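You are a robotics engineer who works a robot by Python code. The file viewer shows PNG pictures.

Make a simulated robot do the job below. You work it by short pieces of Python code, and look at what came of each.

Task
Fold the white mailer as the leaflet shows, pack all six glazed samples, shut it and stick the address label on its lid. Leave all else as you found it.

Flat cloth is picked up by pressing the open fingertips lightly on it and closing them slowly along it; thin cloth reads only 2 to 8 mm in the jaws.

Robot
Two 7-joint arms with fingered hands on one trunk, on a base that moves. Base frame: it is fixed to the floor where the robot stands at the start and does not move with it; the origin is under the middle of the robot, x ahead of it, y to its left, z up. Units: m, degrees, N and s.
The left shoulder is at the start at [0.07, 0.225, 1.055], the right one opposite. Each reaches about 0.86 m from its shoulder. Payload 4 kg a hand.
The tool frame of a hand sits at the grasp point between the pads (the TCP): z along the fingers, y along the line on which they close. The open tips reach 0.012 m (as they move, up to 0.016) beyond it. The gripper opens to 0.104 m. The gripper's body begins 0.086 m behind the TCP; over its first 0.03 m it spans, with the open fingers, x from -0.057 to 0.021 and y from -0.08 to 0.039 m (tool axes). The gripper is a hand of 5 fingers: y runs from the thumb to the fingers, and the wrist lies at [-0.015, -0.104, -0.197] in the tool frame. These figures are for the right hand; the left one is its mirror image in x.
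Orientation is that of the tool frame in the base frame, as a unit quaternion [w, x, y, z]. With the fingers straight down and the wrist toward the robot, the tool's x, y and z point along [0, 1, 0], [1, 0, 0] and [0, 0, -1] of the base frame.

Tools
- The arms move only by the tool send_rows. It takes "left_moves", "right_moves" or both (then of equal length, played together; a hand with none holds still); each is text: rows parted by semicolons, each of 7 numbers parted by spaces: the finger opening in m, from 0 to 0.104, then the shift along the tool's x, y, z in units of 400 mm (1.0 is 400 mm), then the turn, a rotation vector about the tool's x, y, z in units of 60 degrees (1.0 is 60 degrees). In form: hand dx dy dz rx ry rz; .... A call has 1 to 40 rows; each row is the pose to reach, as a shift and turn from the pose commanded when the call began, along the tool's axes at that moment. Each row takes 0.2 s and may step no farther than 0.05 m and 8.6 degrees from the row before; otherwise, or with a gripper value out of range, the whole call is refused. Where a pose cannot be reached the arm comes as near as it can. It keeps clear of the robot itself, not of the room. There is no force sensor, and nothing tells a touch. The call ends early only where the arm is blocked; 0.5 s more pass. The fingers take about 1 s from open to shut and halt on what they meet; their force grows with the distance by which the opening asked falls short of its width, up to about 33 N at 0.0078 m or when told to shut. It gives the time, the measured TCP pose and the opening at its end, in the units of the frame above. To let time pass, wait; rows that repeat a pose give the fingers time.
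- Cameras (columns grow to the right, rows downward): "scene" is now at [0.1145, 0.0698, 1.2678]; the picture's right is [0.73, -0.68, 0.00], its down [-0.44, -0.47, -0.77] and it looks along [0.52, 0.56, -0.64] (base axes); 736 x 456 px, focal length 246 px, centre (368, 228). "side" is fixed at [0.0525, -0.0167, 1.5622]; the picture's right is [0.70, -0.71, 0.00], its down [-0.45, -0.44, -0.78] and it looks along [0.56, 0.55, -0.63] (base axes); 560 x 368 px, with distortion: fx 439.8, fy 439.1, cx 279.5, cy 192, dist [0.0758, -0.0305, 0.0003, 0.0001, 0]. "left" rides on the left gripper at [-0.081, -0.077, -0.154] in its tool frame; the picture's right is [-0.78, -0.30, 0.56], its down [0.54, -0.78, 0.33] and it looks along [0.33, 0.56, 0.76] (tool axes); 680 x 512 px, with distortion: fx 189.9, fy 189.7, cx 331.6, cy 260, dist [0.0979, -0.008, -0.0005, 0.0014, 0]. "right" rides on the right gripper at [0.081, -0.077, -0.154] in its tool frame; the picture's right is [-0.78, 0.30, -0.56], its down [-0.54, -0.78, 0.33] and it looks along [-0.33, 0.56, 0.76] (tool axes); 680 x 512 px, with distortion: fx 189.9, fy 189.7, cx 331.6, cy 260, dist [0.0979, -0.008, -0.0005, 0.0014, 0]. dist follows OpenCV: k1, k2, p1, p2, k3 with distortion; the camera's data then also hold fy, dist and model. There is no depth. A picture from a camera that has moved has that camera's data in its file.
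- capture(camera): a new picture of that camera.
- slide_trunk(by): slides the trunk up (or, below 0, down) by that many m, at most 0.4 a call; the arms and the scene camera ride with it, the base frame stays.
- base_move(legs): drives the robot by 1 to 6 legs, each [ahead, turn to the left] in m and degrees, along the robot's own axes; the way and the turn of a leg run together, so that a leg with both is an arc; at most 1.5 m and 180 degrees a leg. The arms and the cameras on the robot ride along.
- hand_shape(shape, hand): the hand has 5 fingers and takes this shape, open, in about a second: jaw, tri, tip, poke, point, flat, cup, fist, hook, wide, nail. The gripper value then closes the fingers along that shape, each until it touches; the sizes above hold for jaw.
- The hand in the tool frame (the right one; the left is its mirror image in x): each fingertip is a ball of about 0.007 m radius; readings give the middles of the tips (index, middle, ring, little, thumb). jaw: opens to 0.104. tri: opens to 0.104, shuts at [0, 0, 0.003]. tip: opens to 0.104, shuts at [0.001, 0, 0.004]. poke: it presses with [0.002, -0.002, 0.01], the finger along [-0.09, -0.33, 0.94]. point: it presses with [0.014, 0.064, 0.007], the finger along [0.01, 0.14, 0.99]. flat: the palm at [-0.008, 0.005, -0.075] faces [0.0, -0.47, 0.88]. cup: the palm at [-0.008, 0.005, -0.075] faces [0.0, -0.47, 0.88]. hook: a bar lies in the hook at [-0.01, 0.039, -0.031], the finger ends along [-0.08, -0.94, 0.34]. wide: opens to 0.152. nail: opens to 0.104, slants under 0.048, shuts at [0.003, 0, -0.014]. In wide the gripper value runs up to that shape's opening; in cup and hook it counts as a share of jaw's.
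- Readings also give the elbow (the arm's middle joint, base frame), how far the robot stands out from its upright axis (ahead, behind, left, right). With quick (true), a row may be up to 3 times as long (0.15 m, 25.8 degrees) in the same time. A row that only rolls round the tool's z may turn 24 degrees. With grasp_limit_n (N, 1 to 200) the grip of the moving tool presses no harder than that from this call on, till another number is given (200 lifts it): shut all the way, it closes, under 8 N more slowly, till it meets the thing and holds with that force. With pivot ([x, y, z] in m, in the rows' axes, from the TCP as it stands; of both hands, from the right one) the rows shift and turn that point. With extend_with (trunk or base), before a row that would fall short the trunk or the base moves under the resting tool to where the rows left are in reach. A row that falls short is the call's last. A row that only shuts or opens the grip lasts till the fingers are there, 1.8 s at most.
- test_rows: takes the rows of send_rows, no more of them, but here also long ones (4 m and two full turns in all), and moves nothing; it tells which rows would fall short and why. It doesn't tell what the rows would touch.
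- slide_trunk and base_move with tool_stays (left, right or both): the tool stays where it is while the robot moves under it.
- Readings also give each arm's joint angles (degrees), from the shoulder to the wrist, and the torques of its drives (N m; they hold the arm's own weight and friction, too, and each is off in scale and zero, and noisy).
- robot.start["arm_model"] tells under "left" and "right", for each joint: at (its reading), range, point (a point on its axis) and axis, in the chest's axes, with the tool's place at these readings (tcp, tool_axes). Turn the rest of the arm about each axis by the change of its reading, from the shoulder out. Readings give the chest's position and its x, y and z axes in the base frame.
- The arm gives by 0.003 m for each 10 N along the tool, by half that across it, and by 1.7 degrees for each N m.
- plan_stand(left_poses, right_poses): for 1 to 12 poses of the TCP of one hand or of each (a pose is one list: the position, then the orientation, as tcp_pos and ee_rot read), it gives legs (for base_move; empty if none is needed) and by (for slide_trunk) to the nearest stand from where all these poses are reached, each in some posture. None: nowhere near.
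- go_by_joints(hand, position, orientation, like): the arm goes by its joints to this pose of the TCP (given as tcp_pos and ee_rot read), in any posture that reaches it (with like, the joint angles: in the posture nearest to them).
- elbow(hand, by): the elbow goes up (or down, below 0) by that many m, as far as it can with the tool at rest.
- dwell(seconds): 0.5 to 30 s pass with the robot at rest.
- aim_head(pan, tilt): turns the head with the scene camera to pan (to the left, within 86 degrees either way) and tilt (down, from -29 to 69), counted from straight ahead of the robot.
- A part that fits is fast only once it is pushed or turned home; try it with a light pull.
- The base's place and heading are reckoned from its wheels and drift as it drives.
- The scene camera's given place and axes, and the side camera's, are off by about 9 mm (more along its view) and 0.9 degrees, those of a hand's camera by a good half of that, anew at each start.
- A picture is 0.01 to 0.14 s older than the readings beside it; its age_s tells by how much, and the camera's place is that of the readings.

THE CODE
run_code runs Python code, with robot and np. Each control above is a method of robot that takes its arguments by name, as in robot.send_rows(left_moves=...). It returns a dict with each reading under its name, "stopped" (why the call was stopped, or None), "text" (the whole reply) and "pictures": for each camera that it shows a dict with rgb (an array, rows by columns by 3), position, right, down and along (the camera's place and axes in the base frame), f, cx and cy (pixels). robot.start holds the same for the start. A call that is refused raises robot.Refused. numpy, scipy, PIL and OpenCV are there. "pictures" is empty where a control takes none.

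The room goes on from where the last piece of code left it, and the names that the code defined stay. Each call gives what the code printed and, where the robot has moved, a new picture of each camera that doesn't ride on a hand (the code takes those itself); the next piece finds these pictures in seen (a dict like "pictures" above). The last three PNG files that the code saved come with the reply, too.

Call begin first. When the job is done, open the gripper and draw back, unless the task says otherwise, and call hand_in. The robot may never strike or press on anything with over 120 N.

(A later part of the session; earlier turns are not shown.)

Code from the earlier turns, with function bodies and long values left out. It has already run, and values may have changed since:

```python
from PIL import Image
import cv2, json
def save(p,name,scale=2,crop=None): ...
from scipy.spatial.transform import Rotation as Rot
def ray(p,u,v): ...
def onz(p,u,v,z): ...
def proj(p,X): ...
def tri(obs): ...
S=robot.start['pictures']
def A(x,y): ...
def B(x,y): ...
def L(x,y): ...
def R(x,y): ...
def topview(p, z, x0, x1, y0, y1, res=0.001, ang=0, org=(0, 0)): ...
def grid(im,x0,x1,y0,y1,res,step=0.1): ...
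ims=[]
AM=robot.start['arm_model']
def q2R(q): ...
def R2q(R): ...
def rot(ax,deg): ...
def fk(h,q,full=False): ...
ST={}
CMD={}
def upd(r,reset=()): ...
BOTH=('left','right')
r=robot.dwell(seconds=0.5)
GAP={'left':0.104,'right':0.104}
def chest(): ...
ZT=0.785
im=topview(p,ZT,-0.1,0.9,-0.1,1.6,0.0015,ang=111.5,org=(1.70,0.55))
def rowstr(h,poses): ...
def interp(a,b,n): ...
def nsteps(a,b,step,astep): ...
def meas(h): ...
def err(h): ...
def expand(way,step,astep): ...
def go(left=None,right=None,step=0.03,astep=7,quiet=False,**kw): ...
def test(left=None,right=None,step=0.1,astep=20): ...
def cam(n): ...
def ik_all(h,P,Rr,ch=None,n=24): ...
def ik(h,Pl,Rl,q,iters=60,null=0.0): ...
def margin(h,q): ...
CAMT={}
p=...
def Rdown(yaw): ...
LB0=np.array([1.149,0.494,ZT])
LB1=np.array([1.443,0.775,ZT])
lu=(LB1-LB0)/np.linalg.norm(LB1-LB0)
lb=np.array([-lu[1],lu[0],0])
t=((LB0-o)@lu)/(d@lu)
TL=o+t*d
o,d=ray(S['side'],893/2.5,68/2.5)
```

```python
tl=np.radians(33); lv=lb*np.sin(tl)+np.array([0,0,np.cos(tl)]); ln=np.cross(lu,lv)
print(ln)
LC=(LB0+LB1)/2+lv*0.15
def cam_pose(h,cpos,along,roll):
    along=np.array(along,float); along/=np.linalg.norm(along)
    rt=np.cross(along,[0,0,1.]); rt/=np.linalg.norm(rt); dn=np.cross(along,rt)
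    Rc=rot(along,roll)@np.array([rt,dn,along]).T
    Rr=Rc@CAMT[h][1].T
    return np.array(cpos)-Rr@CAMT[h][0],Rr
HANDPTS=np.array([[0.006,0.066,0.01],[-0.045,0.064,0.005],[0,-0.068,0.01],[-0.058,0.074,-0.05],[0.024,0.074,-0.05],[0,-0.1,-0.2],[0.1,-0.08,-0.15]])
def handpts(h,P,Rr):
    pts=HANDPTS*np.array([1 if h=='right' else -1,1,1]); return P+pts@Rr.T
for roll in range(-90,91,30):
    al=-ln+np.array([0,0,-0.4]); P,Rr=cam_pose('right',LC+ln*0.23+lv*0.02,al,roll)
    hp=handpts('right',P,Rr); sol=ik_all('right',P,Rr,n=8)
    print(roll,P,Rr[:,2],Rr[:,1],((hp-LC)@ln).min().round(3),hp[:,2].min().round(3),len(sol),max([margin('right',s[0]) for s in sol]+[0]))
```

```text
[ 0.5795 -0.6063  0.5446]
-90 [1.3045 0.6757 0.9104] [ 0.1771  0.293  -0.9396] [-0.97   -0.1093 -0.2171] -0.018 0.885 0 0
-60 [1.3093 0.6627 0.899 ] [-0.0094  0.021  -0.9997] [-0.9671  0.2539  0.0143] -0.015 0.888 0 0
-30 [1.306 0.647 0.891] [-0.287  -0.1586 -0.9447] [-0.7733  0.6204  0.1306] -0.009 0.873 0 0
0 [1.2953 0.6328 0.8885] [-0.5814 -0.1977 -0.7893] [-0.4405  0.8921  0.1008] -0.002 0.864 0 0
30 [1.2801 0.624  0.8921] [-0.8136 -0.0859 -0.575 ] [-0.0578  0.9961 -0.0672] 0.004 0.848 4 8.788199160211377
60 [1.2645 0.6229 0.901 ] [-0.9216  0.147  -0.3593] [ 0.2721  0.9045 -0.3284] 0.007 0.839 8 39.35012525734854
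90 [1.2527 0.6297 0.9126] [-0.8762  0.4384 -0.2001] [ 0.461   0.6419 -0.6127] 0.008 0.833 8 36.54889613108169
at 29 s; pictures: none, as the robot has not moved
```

```python
al=-ln+np.array([0,0,-0.4]); P,Rr=cam_pose('right',LC+ln*0.31+lv*0.04,al,60)
hp=handpts('right',P,Rr); print(P,((hp-LC)@ln).min(),hp[:,2].min())
w=[(P+np.array([0.03,-0.05,0.15]),Rr),(P,Rr)]
test(right=w)
go(right=w,step=0.04)
p=cam('right'); LP=[p]; save(p,'a.png',2)
```

```text
[1.3033 0.5822 0.9613] 0.08662054059825677 0.8991849808622322
every row is in reach
right fingertips at the last pose, as now bent (base frame): [[1.314, 0.638, 0.947], [1.318, 0.632, 0.932], [1.327, 0.625, 0.918], [1.348, 0.614, 0.913], [1.285, 0.53, 0.981]]
right err mm [-0.9  0.1  0.2] deg [ 0.2 -0.1  0.3] gap 0.1039 q [50.0, 61.3, -66.6, 72.7, -69.4, 14.7, -125.5]
at 33 s; pictures: scene, side, a.png
```

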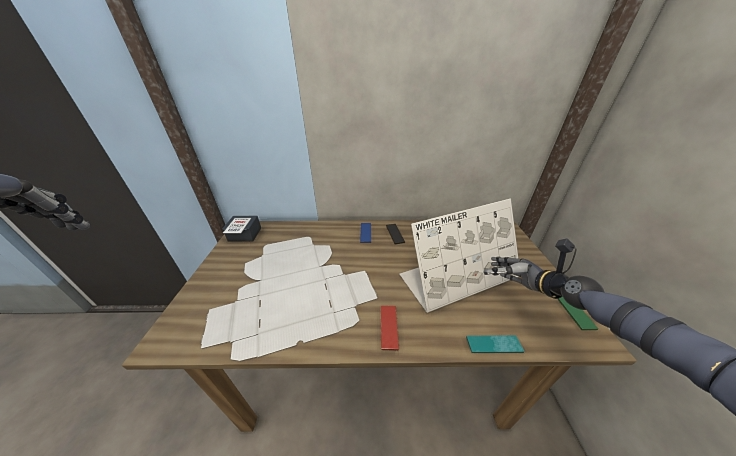

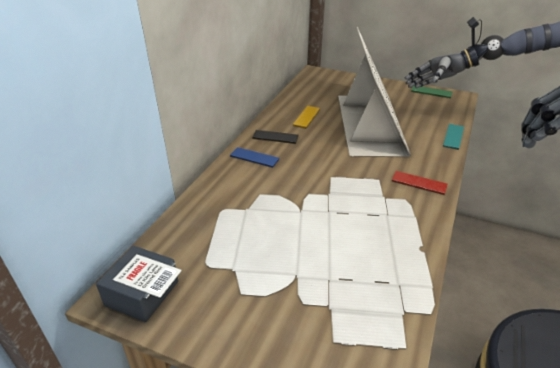

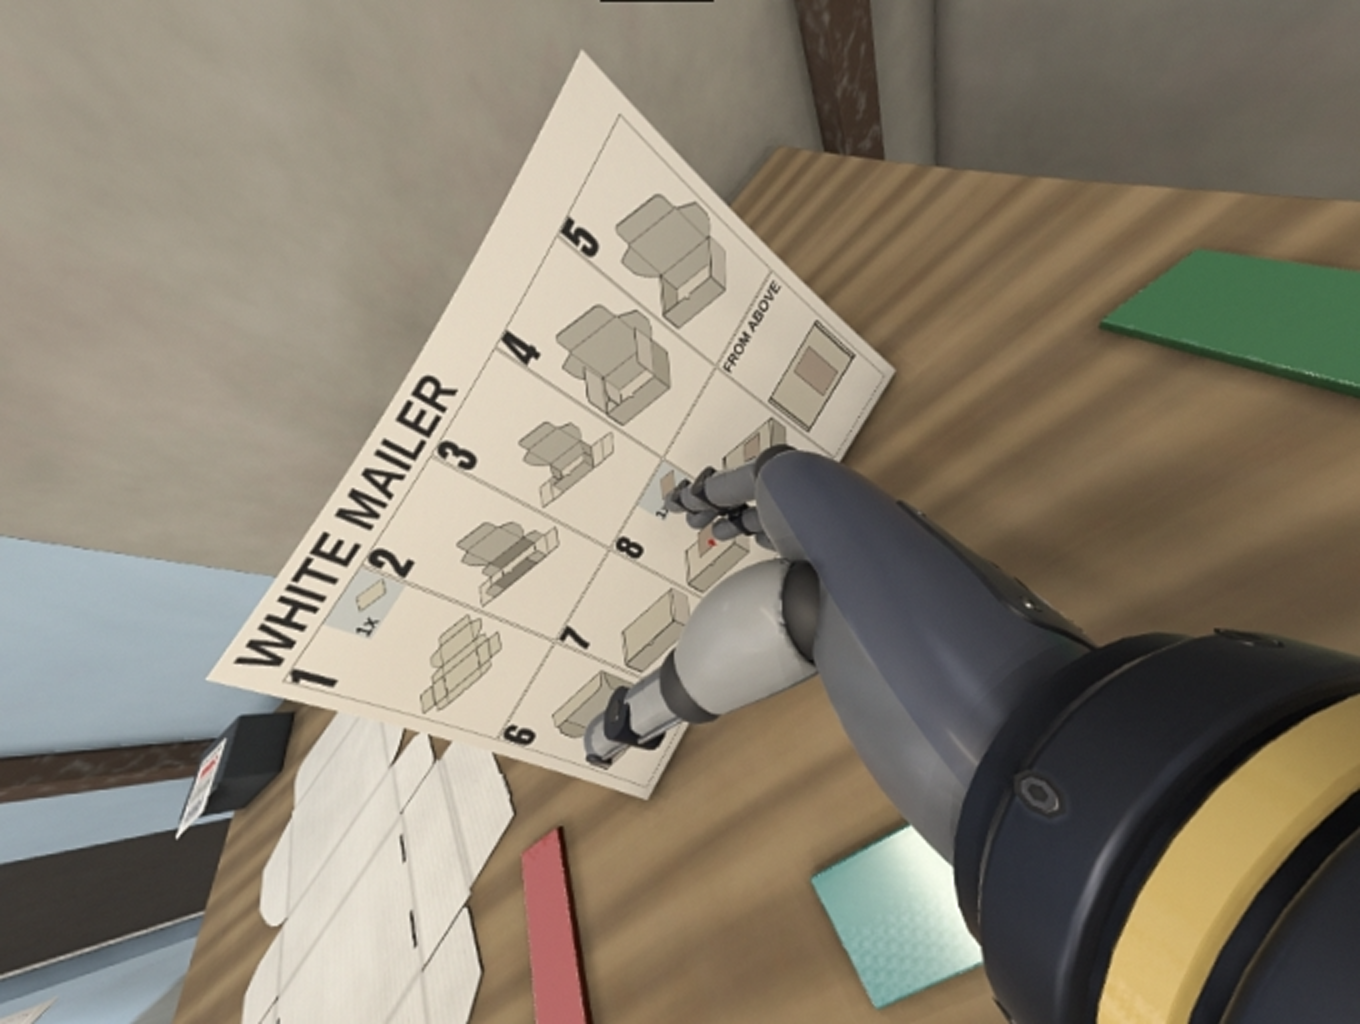

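```python
ps=seen['scene']
def H(p,x,y,s=2): return (p,(x+.5)/s-.5,(y+.5)/s-.5)
cs=[tri([H(p,207,679),(ps,411.7,223)]),tri([H(p,582,50),(ps,511.5,199.3)]),tri([H(p,895,371),(ps,520,277)]),tri([H(p,648,799),(ps,428,311.5)])]
for c in cs: print(c)
TL,TR,BR,BL=[c[0] for c in cs]
print(np.linalg.norm(TR-TL),np.linalg.norm(BR-BL),np.linalg.norm(TL-BL),np.linalg.norm(TR-BR))
def planeview(p,O,U,V,u0,u1,v0,v1,res):
    us=np.arange(u0,u1,res); vs=np.arange(v1,v0,-res)
    Vv,Uu=np.meshgrid(vs,us,indexing='ij')
    P=(O+Uu[...,None]*U+Vv[...,None]*V).reshape(-1,3)
    uv=proj(p,P).astype(np.float32)
    D=P-np.array(p['position']); zz=D@np.array(p['along'])
    uv[(zz<=0.02)|(np.linalg.norm(D,axis=1)>zz*3.0)]=-10
    uv=uv.reshape(Uu.shape+(2,))
    return cv2.remap(np.ascontiguousarray(p['rgb']),uv[...,0],uv[...,1],cv2.INTER_CUBIC)
lu=(TR-TL+BR-BL); lu/=np.linalg.norm(lu); lv=(TL-BL+TR-BR); lv-=lu*(lv@lu); lv/=np.linalg.norm(lv); ln=np.cross(lu,lv); LC=(TL+TR+BL+BR)/4
print(lu,lv,ln,LC)
Image.fromarray(planeview(p,LC,lu,lv,-0.22,0.22,-0.16,0.16,0.0003)).save('a.png')
```

```text
(array([1.0405, 0.5915, 1.0504]), [0.0012, 0.0012])
(array([1.3466, 0.8962, 1.0433]), [0.0025, 0.0025])
(array([1.4504, 0.7829, 0.778 ]), [0.0042, 0.0042])
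(array([1.1488, 0.4821, 0.794 ]), [0.0032, 0.0032])
0.4319617221541834 0.4262241162928604 0.2990598765623821 0.3065603918894183
[ 0.7082  0.7055 -0.0269] [-0.3419  0.376   0.8612] [ 0.6177 -0.6007  0.5075] [1.2466 0.6882 0.9164]
at 33 s; pictures: a.png
```

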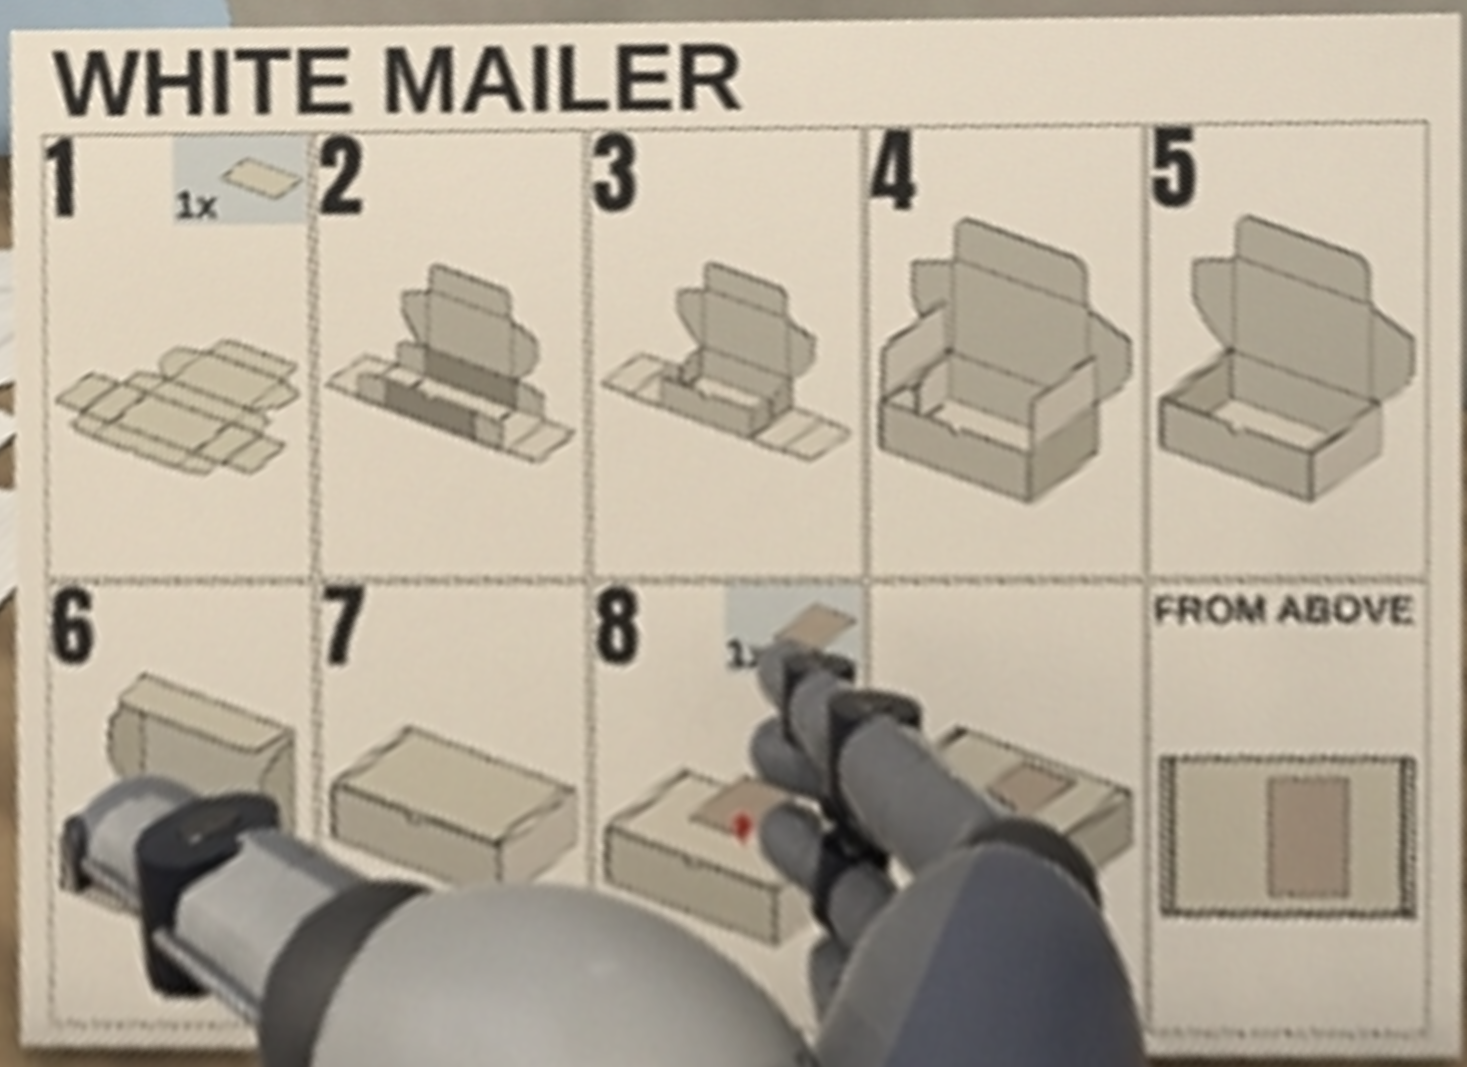

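```python
P0,R0=CMD['right'][0].copy(),CMD['right'][1].copy()
go(right=[(P0-lv*0.055+ln*0.0+lu*0.09,R0,0.03)],step=0.03); p1=cam('right')
go(right=[(P0-lv*0.055+ln*0.0-lu*0.07,R0,0.03)],step=0.03); p2=cam('right')
LP+=[p1,p2]
Image.fromarray(planeview(p1,LC,lu,lv,-0.22,0.22,-0.16,0.16,0.0003)).save('a.png')
Image.fromarray(planeview(p2,LC,lu,lv,-0.22,0.22,-0.16,0.16,0.0003)).save('b.png')
```

```text
right err mm [0.4 1.  1.8] deg [ 0.2 -0.1  0.3] gap 0.0337 q [42.8, 49.3, -43.0, 41.2, -52.3, 35.3, -164.2]
right err mm [1.3 0.5 0.3] deg [ 0.1 -0.2  0.1] gap 0.03 q [69.6, 64.7, -107.4, 87.2, -54.0, -9.5, -127.6]
at 36 s; pictures: scene, side, a.png, b.png
```

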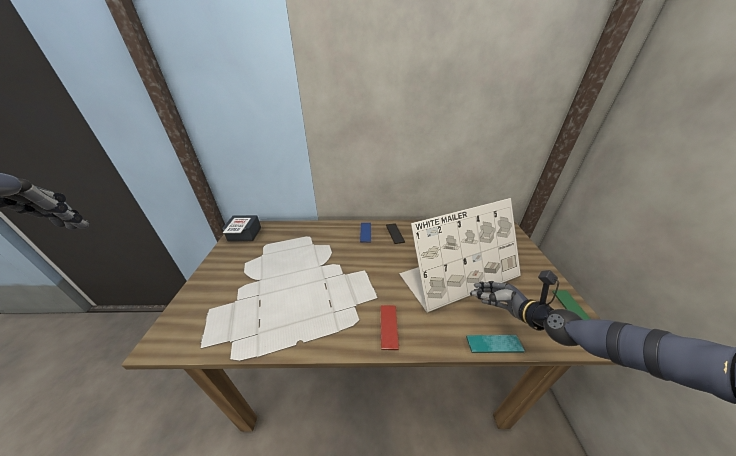

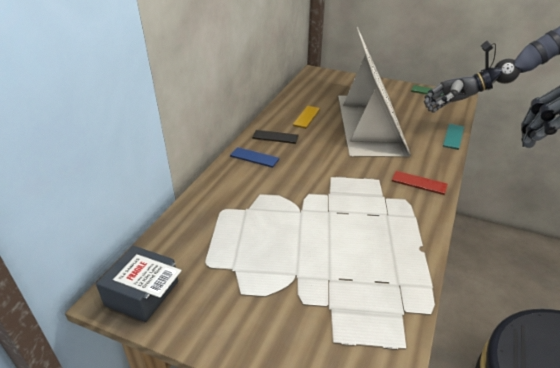

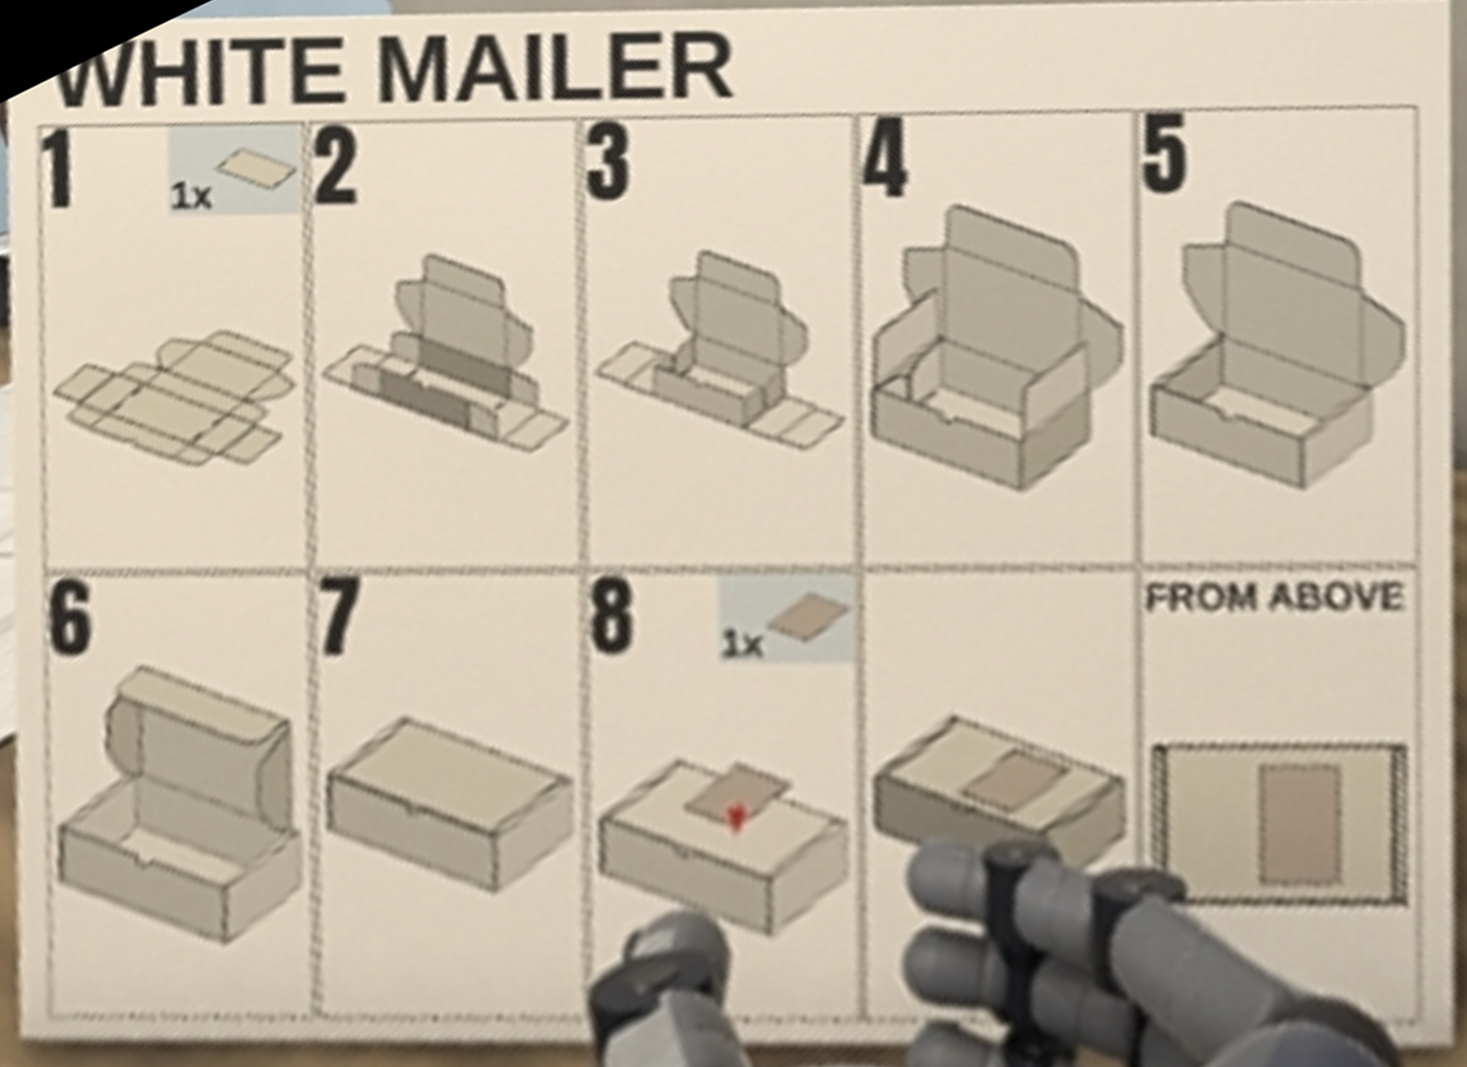

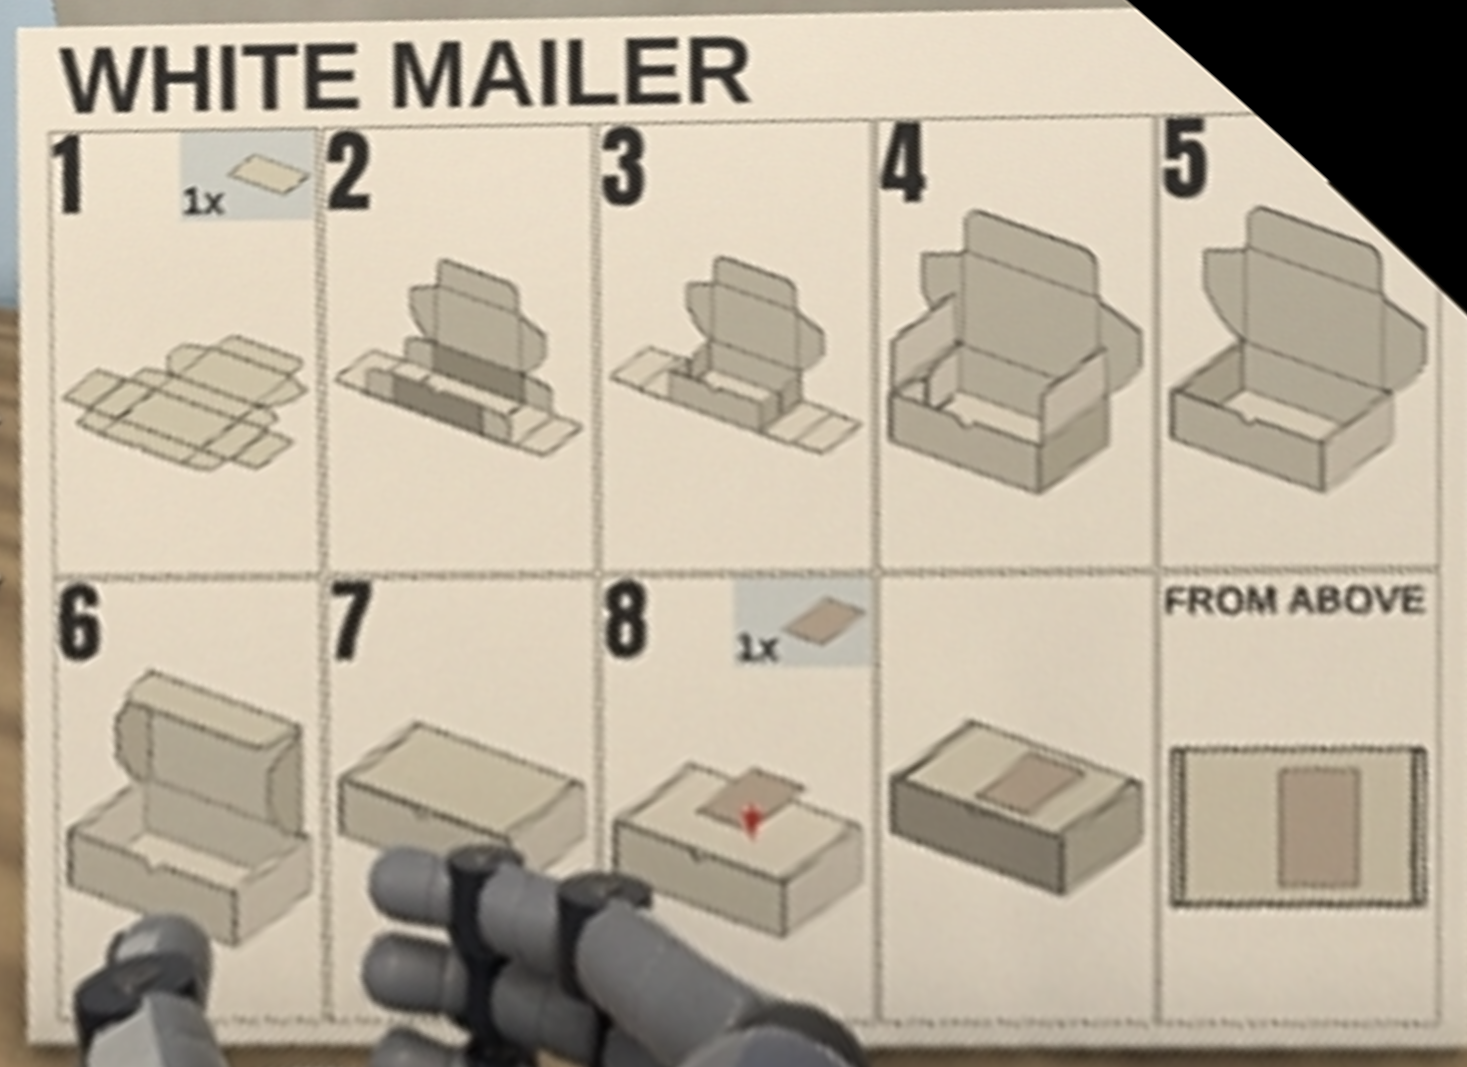

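```python
def hd(): return ST['robot x, y, heading'][2]
def relP(x,y,z):
    c,Rc=chest(); P=c+Rc@np.array([x,y,0]); P[2]=z; return P
P,Rr=CMD['right']
go(right=[(P+ln*0.12+np.array([0,0,0.08]),Rr,0.06),(relP(0.40,-0.27,1.10),Rdown(hd()+45),0.06)],step=0.045)
go(left=[(relP(0.40,0.27,1.10),Rdown(hd()-45),0.06)],step=0.045)
r=robot.base_move(legs=[[0,60],[0.30,0],[0,-60.5]]); upd(r,BOTH)
r=robot.aim_head(pan=0,tilt=55); upd(r); print(r['text'])
```

```text
right err mm [ 19.4 179.2 -77.8] deg [-48.6  60.  -83.3] gap 0.0579 q [117.2, 82.8, -146.3, 108.0, -7.7, -5.5, -172.5]
left err mm [ 2.3  0.3 -0.8] deg [-0.  -0.1  0. ] gap 0.0549 q [-12.3, 97.8, 17.6, 131.7, 100.2, -51.9, -1.7]
t: 48.3
left_tcp_pos: [0.5097, 0.1226, 1.0983]
left_ee_rot: [0.001, 0.199, 0.98, -0.001]
left_finger_gap: 0.0594
left_shape: jaw
left_fingertips: [[-0.0065, 0.0366, 0.004], [0.0114, 0.0362, 0.0036], [0.0269, 0.0378, -0.0001], [0.0419, 0.0404, -0.0123], [0.0008, -0.0384, 0.0032]]
left_joint angles: [-12.0, 97.5, 17.5, 131.7, 100.2, -52.1, -1.7]
left_joint torques: [9.69, 9.89, 7.89, -2.05, 0.07, 0.61, 0.18]
left_elbow: [0.3606, -0.2633, 1.298]
right_tcp_pos: [1.0285, 0.5005, 1.0207]
right_ee_rot: [-0.566, 0.209, 0.795, -0.057]
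right_finger_gap: 0.058
right_shape: jaw
right_fingertips: [[0.0062, 0.0365, 0.004], [-0.0116, 0.0371, 0.0034], [-0.0285, 0.0369, 0.0001], [-0.0418, 0.0397, -0.0126], [-0.0003, -0.0382, 0.0026]]
right_joint angles: [117.9, 82.7, -147.0, 108.0, -7.6, -5.5, -172.4]
right_joint torques: [12.2, -6.53, 8.62, -0.5, -0.23, -0.18, 0.02]
right_elbow: [1.3696, 0.1728, 1.2648]
trunk travel left (down, up): [-0.749, 0.191]
robot x, y, heading: [0.9062, -0.1505, 112.1]
stands out: [0.6, 0.27, 0.624, 0.618]
chest position: [0.9079, -0.1498, 1.253]
chest axes: [[-0.3749, 0.9271, -0.0001], [-0.9271, -0.3749, 0.0], [0.0, 0.0001, 1.0]]
head pan, tilt: [0.0, 55.1]
at 48 s; pictures: scene, side
```

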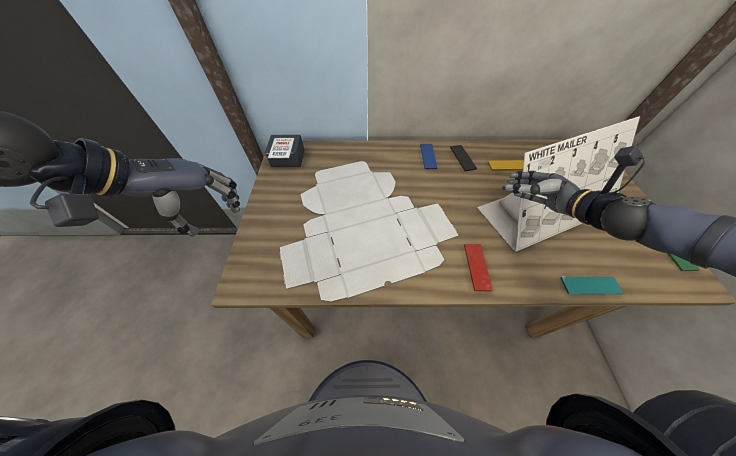

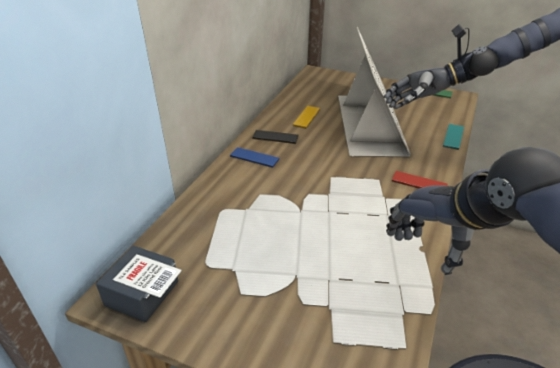

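```python
a=S['side']['rgb'].astype(int); b=seen['side']['rgb'].astype(int)
Image.fromarray(np.hstack([cv2.resize(x[10:170,320:440].astype(np.uint8),None,fx=4,fy=4) for x in (a,b)])).save('a.png')
def go(left=None,right=None,step=0.03,astep=7,quiet=False,tol=0.015,check=True,**kw):
    way={h:w for h,w in(('left',left),('right',right)) if w is not None}
    rows=expand(way,step,astep); n=len(next(iter(rows.values())))
    for i in range(0,n,40):
        args={h+'_moves':rowstr(h,rows[h][i:i+40]) for h in rows}
        if check:
            t=robot.test_rows(**args)
            if 'every row is in reach' not in t['text'] or 'short' in t['text']:
                print(t['text']); raise RuntimeError('not in reach')
        r=robot.send_rows(**args,**kw); upd(r)
        for h in rows:
            last=rows[h][i:i+40][-1]; CMD[h]=[last[0].copy(),last[1].copy()]; GAP[h]=last[2]
        bad=any(np.linalg.norm(err(h)[0])>tol or np.linalg.norm(err(h)[1])>8 for h in rows)
        if r['stopped'] or bad:
            print('STOPPED',r['stopped'],[err(h) for h in rows]); print(r['text'][:300],'...',r['text'][-400:]); upd(r,list(rows)); raise RuntimeError('stopped')
    if not quiet:
        for h in rows:
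            e,a=err(h); print(h,'err mm',np.round(e*1000,1),'deg',np.round(a,1),'gap',ST[h+'_finger_gap'],'q',ST[h+'_joint angles'])
    return r
def goj(h,P,Rr,like=None):
    kw={} if like is None else {'like':[float(x) for x in like]}
    r=robot.go_by_joints(hand=h,position=[float(x) for x in P],orientation=R2q(Rr),**kw); upd(r)
    CMD[h]=[np.array(P,float),Rr.copy()]
    e,a=err(h); print(h,'goj',r['stopped'],'err mm',np.round(e*1000,1),'deg',np.round(a,1),'q',ST[h+'_joint angles'])
    if r['stopped'] or np.linalg.norm(e)>0.01: upd(r,[h]); raise RuntimeError('goj')
    return r
P,Rr=CMD['right']
back=-chest()[1][:,0]
go(right=[(P+back*0.08+np.array([0,0,0.12]),None)])
for q,e in ik_all('right',relP(0.40,-0.27,1.12),Rdown(hd()+45),n=12): print(q.round(0),e,round(margin('right',q)))
```

```text
right hand would fall short: row 1, 2, 3, 4, 5 (row 1: joint 3, 7 at its end (1 is at the shoulder); short by 0.028 m and 0.0 degrees; another posture of the arm reaches the last pose; with extend_with the robot looks for a place from which the rows are in reach)
right fingertips at the last pose, as now bent (base frame): [[1.064, 0.463, 1.133], [1.069, 0.456, 1.118], [1.077, 0.448, 1.105], [1.093, 0.444, 1.096], [1.047, 0.392, 1.153]]
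Traceback (most recent call last):
  File "code13", line 32, in <module>
    go(right=[(P+back*0.08+np.array([0,0,0.12]),None)])
    ~~^^^^^^^^^^^^^^^^^^^^^^^^^^^^^^^^^^^^^^^^^^^^^^^^^
  File "code13", line 12, in go
    print(t['text']); raise RuntimeError('not in reach')
                      ^^^^^^^^^^^^^^^^^^^^^^^^^^^^^^^^^^
RuntimeError: not in reach
at 48 s; pictures: scene, side, a.png
```

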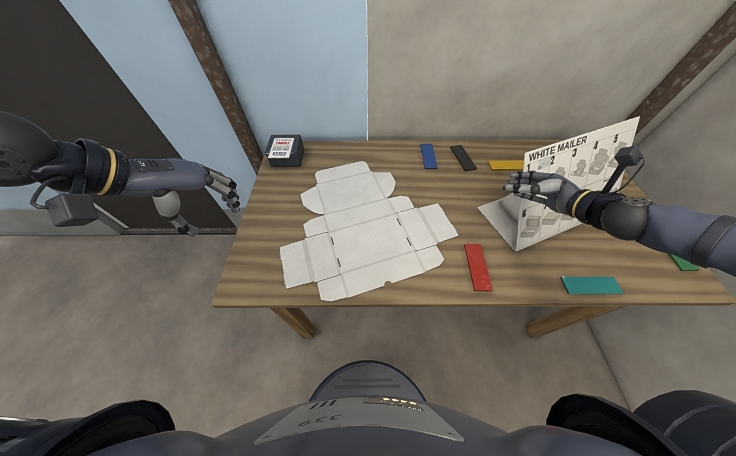

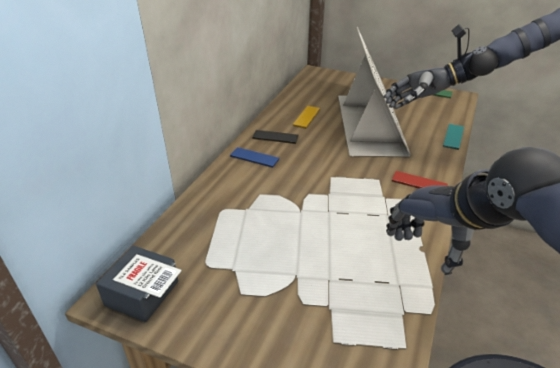

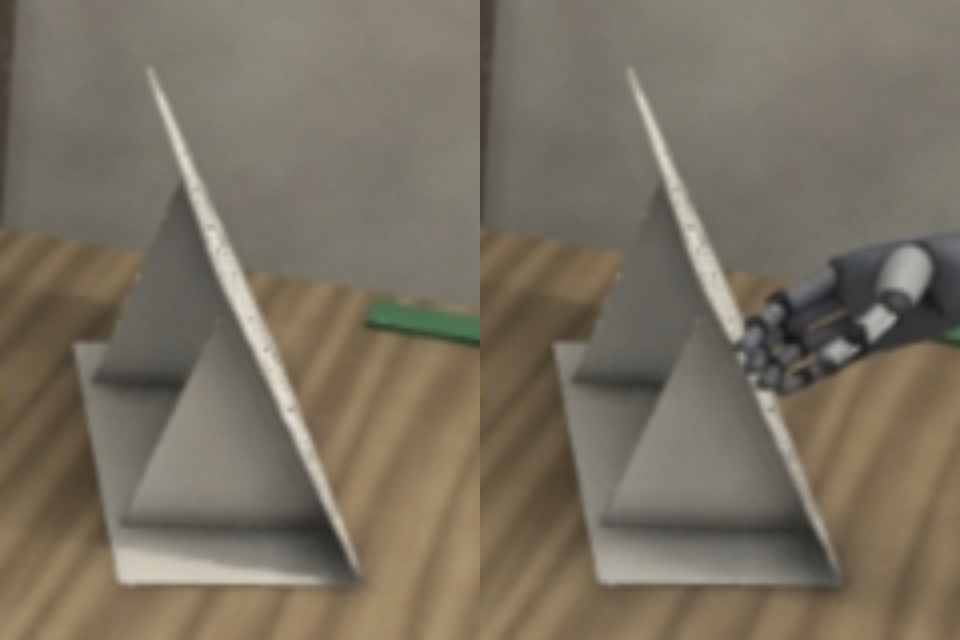

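```python
r=robot.slide_trunk(by=0.17); upd(r,BOTH)
for q,e in ik_all('right',relP(0.40,-0.27,1.27),Rdown(hd()+45),n=16): print(q.round(0),e,round(margin('right',q)))
print(ST['left_joint angles'])
```

```text
[ 89.  88. -79. 131.  97. -61.  -1.] [1.3842 0.1531 1.4238] 13
[ 44.  86. -32. 131.  96. -64.  -1.] [1.3825 0.1557 1.4073] 13
[ 21.  69.  -1. 131.  89. -82.   0.] [1.353  0.1722 1.3153] 13
[ -2. 124.  -5. 131. -54.  27. 160.] [1.3349 0.1278 1.6036] 12
[ 23.  53.   6. 131.  82. -98.  -1.] [1.3029 0.1862 1.2482] 13
[-11.7, 97.6, 17.6, 131.7, 100.5, -52.4, -1.7]
at 51 s; pictures: scene, side
```

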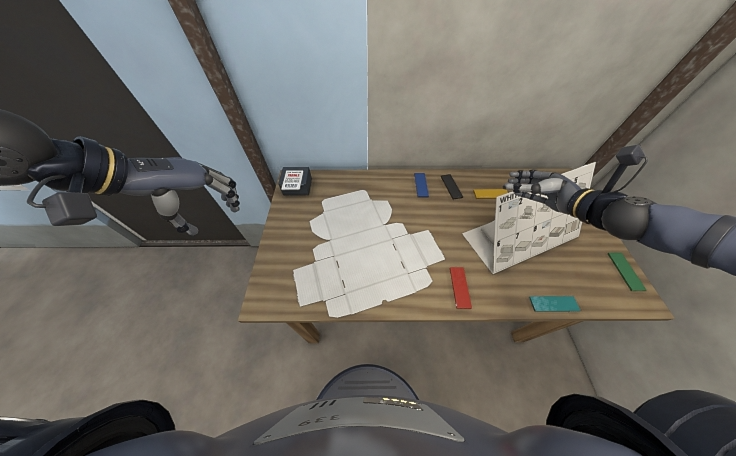

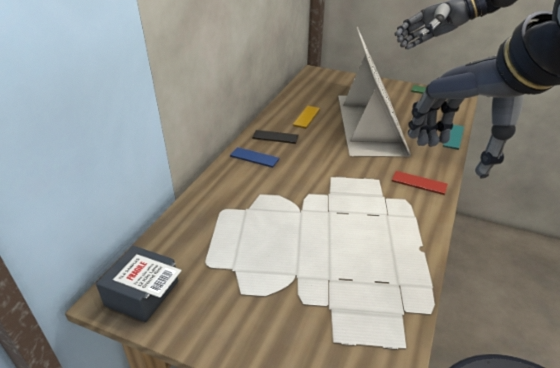

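```python
goj('right',relP(0.40,-0.27,1.27),Rdown(hd()+45),like=[10,85,0,131,96,-64,0])
r=robot.base_move(legs=[[0.13,0]]); upd(r,BOTH)
r=robot.slide_trunk(by=-0.27); upd(r,BOTH); print(r['text'])
```

```text
right goj None err mm [-0.7  0.3  0.4] deg [ 0.2 -0.   0.1] q [33.2, 84.6, -20.4, 131.4, 95.6, -65.6, -0.8]
t: 60.5
left_tcp_pos: [0.4617, 0.2429, 0.9998]
left_ee_rot: [0.0, 0.198, 0.98, 0.0]
left_finger_gap: 0.0594
left_shape: jaw
left_fingertips: [[-0.0065, 0.0366, 0.004], [0.0114, 0.0362, 0.0036], [0.0269, 0.0378, -0.0001], [0.0419, 0.0404, -0.0123], [0.0008, -0.0384, 0.0032]]
left_joint angles: [-12.4, 97.4, 18.4, 131.6, 100.4, -52.6, -1.7]
left_joint torques: [9.07, 9.34, 7.5, -1.99, -0.02, 0.69, 0.19]
left_elbow: [0.3106, -0.1467, 1.1949]
right_tcp_pos: [0.9609, 0.4428, 1.0014]
right_ee_rot: [0.001, -0.554, 0.832, 0.001]
right_finger_gap: 0.0585
right_shape: jaw
right_fingertips: [[0.0062, 0.0365, 0.004], [-0.0116, 0.0371, 0.0034], [-0.0272, 0.0368, -0.0003], [-0.0418, 0.0397, -0.0126], [-0.0003, -0.0382, 0.0026]]
right_joint angles: [30.4, 84.1, -17.8, 131.5, 95.1, -65.7, -0.9]
right_joint torques: [9.19, 11.86, 7.16, -0.42, -0.08, 0.97, 0.1]
right_elbow: [1.3353, 0.2765, 1.1308]
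trunk travel left (down, up): [-0.645, 0.295]
robot x, y, heading: [0.8601, -0.0299, 111.8]
stands out: [0.472, 0.27, 0.624, 0.625]
chest position: [0.8596, -0.0298, 1.1525]
chest axes: [[-0.375, 0.927, 0.0], [-0.927, -0.375, 0.0], [0.0, 0.0, 1.0]]
head pan, tilt: [0.0, 55.1]
at 61 s; pictures: scene, side
```

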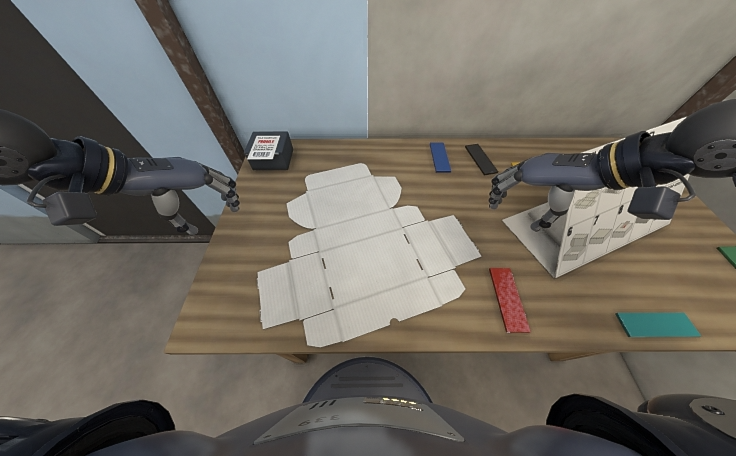

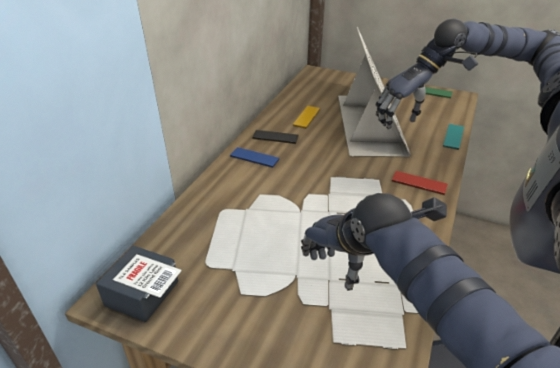

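```python
p=seen['scene']
c0=onz(p,165,351.5,ZT); c1=onz(p,730,349,ZT); c2=onz(p,249,137,ZT); print(c0,c1,c2,np.degrees(np.arctan2(*(c1-c0)[[1,0]])),np.degrees(np.arctan2(*(c2-c0)[[1,0]])))
WF={'o':np.array([c0[0],c0[1],0.]),'yaw':float(np.degrees(np.arctan2(*(c1-c0)[[1,0]])))}
def RW(): return rot([0,0,1],WF['yaw'])
def W(x,y=None,z=None):
    v=np.array(x,float) if y is None else np.array([x,y,z],float)
    return WF['o']+v@RW().T+np.array([0,0,ZT])
def toW(P): return (np.array(P)-WF['o']-np.array([0,0,ZT]))@RW()
def RD(yaw): # fingers down; tool y toward table-frame heading yaw (90 = away from robot)
    return Rdown(WF['yaw']+yaw)
def wview(p,x0,x1,y0,y1,res=0.001,z=0.0,g=0.05):
    im=planeview(p,W(0,0,z),RW()[:,0],RW()[:,1],x0,x1,y0,y1,res)
    if g:
        ov=im.copy()
        xs=np.arange(np.ceil(x0/g-1e-6)*g,x1,g); ys=np.arange(np.ceil(y0/g-1e-6)*g,y1,g)
        for x in xs: c=int(round((x-x0)/res)); cv2.line(ov,(c,0),(c,im.shape[0]),(0,160,255),1)
        for y in ys: c=int(round((y1-y)/res)); cv2.line(ov,(0,c),(im.shape[1],c),(0,160,255),1)
        im=cv2.addWeighted(ov,.3,im,.7,0)
        for x in xs: cv2.putText(im,'%.2f'%x,(int((x-x0)/res)+2,12),0,0.42,(255,0,0),1)
        for y in ys: cv2.putText(im,'%.2f'%y,(2,int((y1-y)/res)-2),0,0.42,(255,0,0),1)
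    return im
def sv(im,n='a.png'): Image.fromarray(np.ascontiguousarray(im)).save(n)
sv(wview(p,-0.05,1.0,-0.05,0.75,0.0008))
print(toW(chest()[0]),toW(TL),toW(BL),toW(TR))
for h in BOTH: print(h,toW(CMD[h][0]),toW(ST[h+'_elbow']))
```

```text
[0.3952 0.0094 0.785 ] [1.4705 0.4488 0.785 ] [0.098  0.6692 0.785 ] 22.223287204583325 114.24392806660262
[ 0.4151 -0.212   0.3675] [0.8176 0.2948 0.2654] [0.8765 0.1525 0.009 ] [1.2162 0.461  0.2583]
left [0.1499 0.1909 0.2148] [-0.1373 -0.1126  0.4099]
right [0.6876 0.1872 0.2164] [ 0.9713 -0.1084  0.3458]
at 61 s; pictures: a.png
```

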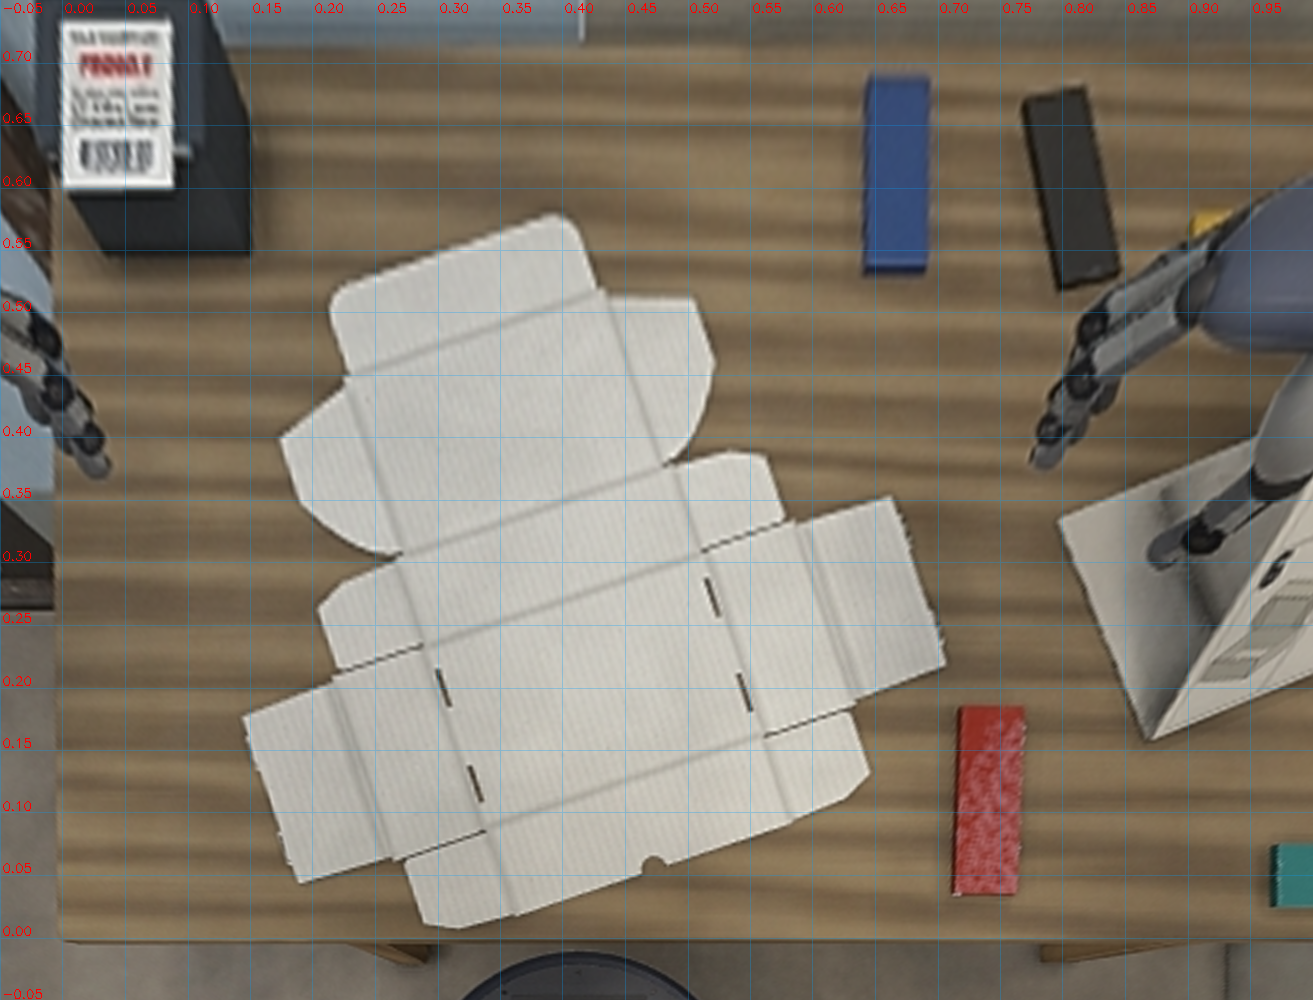

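```python
r=robot.base_move(legs=[[-0.07,0]]); upd(r,BOTH)
CAL=[]
def snap(n):
    p=cam(n); p['name']=n; return p
for pan,tilt in [(0,55),(20,45),(-20,65),(0,40)]:
    upd(robot.aim_head(pan=pan,tilt=tilt)); CAL.append(snap('scene'))
upd(robot.aim_head(pan=0,tilt=55))
go(left=[(W(0.05,0.12,0.22),RD(45))])
for x,y,z,yaw in [(0.55,0.15,0.14,135),(0.48,0.15,0.06,110),(0.52,0.22,0.06,170),(0.45,0.33,0.08,150),(0.60,0.28,0.15,180)]:
    go(right=[(W(x,y,z),RD(yaw))],step=0.04); robot.dwell(seconds=0.5); CAL.append(snap('right'))
go(right=[(W(0.68,0.10,0.22),RD(135))],step=0.04)
for x,y,z,yaw in [(0.25,0.13,0.14,45),(0.32,0.13,0.06,70),(0.30,0.20,0.06,10),(0.33,0.33,0.08,30),(0.22,0.25,0.15,0)]:
    go(left=[(W(x,y,z),RD(yaw))],step=0.04); robot.dwell(seconds=0.5); CAL.append(snap('left'))
go(left=[(W(0.10,0.12,0.22),RD(45))],step=0.04)
ims=[wview(p,0.05,0.8,-0.03,0.72,0.0018,g=0.1) for p in CAL[2:]]
sv(np.vstack([np.hstack(ims[i:i+4]) for i in (0,4,8)]))
save(CAL[5],'b.png',2);save(CAL[11],'c.png',2)
```

```text
left err mm [ 0.  -1.4  0.3] deg [ 0.1 -0.1 -0.1] gap 0.0594 q [-8.2, 72.9, 30.4, 120.3, 98.4, -82.1, -19.1]
right err mm [ 0.  -1.7 -1.1] deg [ 0.2 -0.   0.1] gap 0.0585 q [41.5, 48.8, -40.0, 131.5, 60.3, -80.6, 17.9]
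right err mm [ 0.8 -0.2 -0.3] deg [ 0.2  0.3 -0.1] gap 0.0585 q [34.3, 31.6, -54.2, 129.4, 22.8, -90.9, 46.6]
right err mm [-1.   0.1  0.7] deg [-0.   0.2  0.1] gap 0.0585 q [48.4, 38.8, -51.9, 99.8, 80.6, -71.6, -34.6]
right err mm [1.3 0.1 0.8] deg [ 0.2 -0.  -0.2] gap 0.0585 q [59.1, 21.9, -55.4, 79.3, 67.0, -67.9, -16.4]
right err mm [-0.7 -0.5  1.1] deg [ 0.   0.7 -0. ] gap 0.0585 q [61.2, 38.2, -45.6, 81.4, 94.4, -89.2, -55.2]
right err mm [-1.2 -2.2  1.1] deg [ 0.2 -0.  -0.2] gap 0.0585 q [41.1, 89.1, -29.6, 135.2, 96.7, -61.6, 1.6]
left err mm [-0.7 -0.6 -1.2] deg [ 0.  -0.   0.4] gap 0.0594 q [-44.6, 125.6, 30.0, 135.7, 64.1, -27.1, 45.4]
left hand would fall short: row 4 (row 4: joint 1, 2 at its end (1 is at the shoulder); short by 0.012 m and 3.0 degrees; another posture of the arm reaches the last pose; with extend_with the robot looks for a place from which the rows are in reach)
left fingertips at the last pose, as now bent (base frame): [[0.647, 0.286, 0.842], [0.63, 0.286, 0.842], [0.614, 0.285, 0.846], [0.599, 0.288, 0.858], [0.644, 0.211, 0.843]]
Traceback (most recent call last):
  File "code17", line 14, in <module>
    go(left=[(W(x,y,z),RD(yaw))],step=0.04); robot.dwell(seconds=0.5); CAL.append(snap('left'))
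    ~~^^^^^^^^^^^^^^^^^^^^^^^^^^^^^^^^^^^^^
  File "code13", line 12, in go
    print(t['text']); raise RuntimeError('not in reach')
                      ^^^^^^^^^^^^^^^^^^^^^^^^^^^^^^^^^^
RuntimeError: not in reach
at 84 s; pictures: scene, side
```

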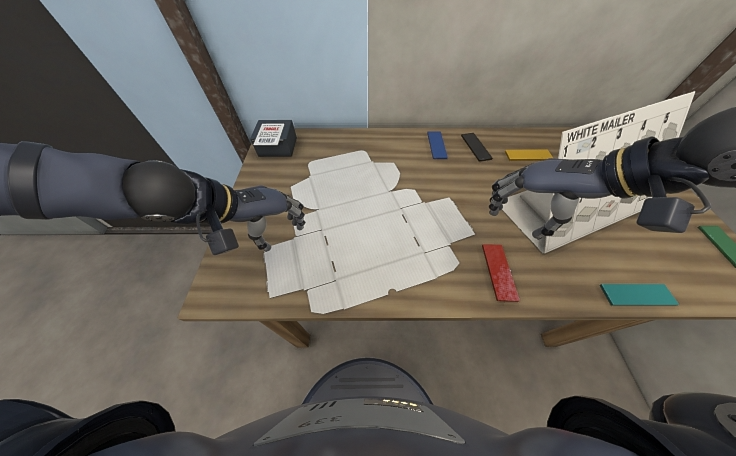

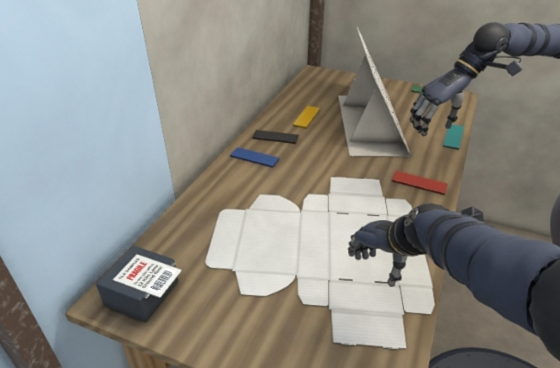

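```python
def elb(h,z):
    by=z-toW(ST[h+'_elbow'])[2]
    r=robot.elbow(hand=h,by=float(np.clip(by,-0.3,0.3))); upd(r); print(h,'elbow',toW(ST[h+'_elbow']),ST[h+'_joint angles'],r['stopped'],err(h)[0].round(4))
print(toW(ST['left_elbow']))
elb('left',0.27)
for x,y,z,yaw in [(0.32,0.13,0.06,70),(0.30,0.20,0.06,10),(0.33,0.33,0.08,30),(0.22,0.25,0.15,0)]:
    go(left=[(W(x,y,z),RD(yaw))],step=0.04); robot.dwell(seconds=0.5); CAL.append(snap('left'))
go(left=[(W(0.10,0.15,0.20),RD(45))],step=0.04)
ims=[wview(p,0.05,0.8,-0.03,0.72,0.0018,g=0.1) for p in CAL[2:]]
sv(np.vstack([np.hstack(ims[i:i+4]) for i in (0,4,8)]))
save(CAL[5],'b.png',2);save(CAL[11],'c.png',2)
```

```text
[-0.0698 -0.0536  0.4983]
left elbow [-0.1056 -0.0712  0.4202] [-65.6, 114.4, 55.4, 135.6, 68.1, -41.5, 33.5] None [-0.0003 -0.0034 -0.0001]
left hand would fall short: row 4 (row 4: joint 1, 2 at its end (1 is at the shoulder); short by 0.012 m and 3.0 degrees; another posture of the arm reaches the last pose; with extend_with the robot looks for a place from which the rows are in reach)
left fingertips at the last pose, as now bent (base frame): [[0.647, 0.286, 0.842], [0.63, 0.286, 0.842], [0.614, 0.285, 0.846], [0.599, 0.288, 0.858], [0.644, 0.211, 0.843]]
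Traceback (most recent call last):
  File "code18", line 8, in <module>
    go(left=[(W(x,y,z),RD(yaw))],step=0.04); robot.dwell(seconds=0.5); CAL.append(snap('left'))
    ~~^^^^^^^^^^^^^^^^^^^^^^^^^^^^^^^^^^^^^
  File "code13", line 12, in go
    print(t['text']); raise RuntimeError('not in reach')
                      ^^^^^^^^^^^^^^^^^^^^^^^^^^^^^^^^^^
RuntimeError: not in reach
at 85 s; pictures: scene, side
```

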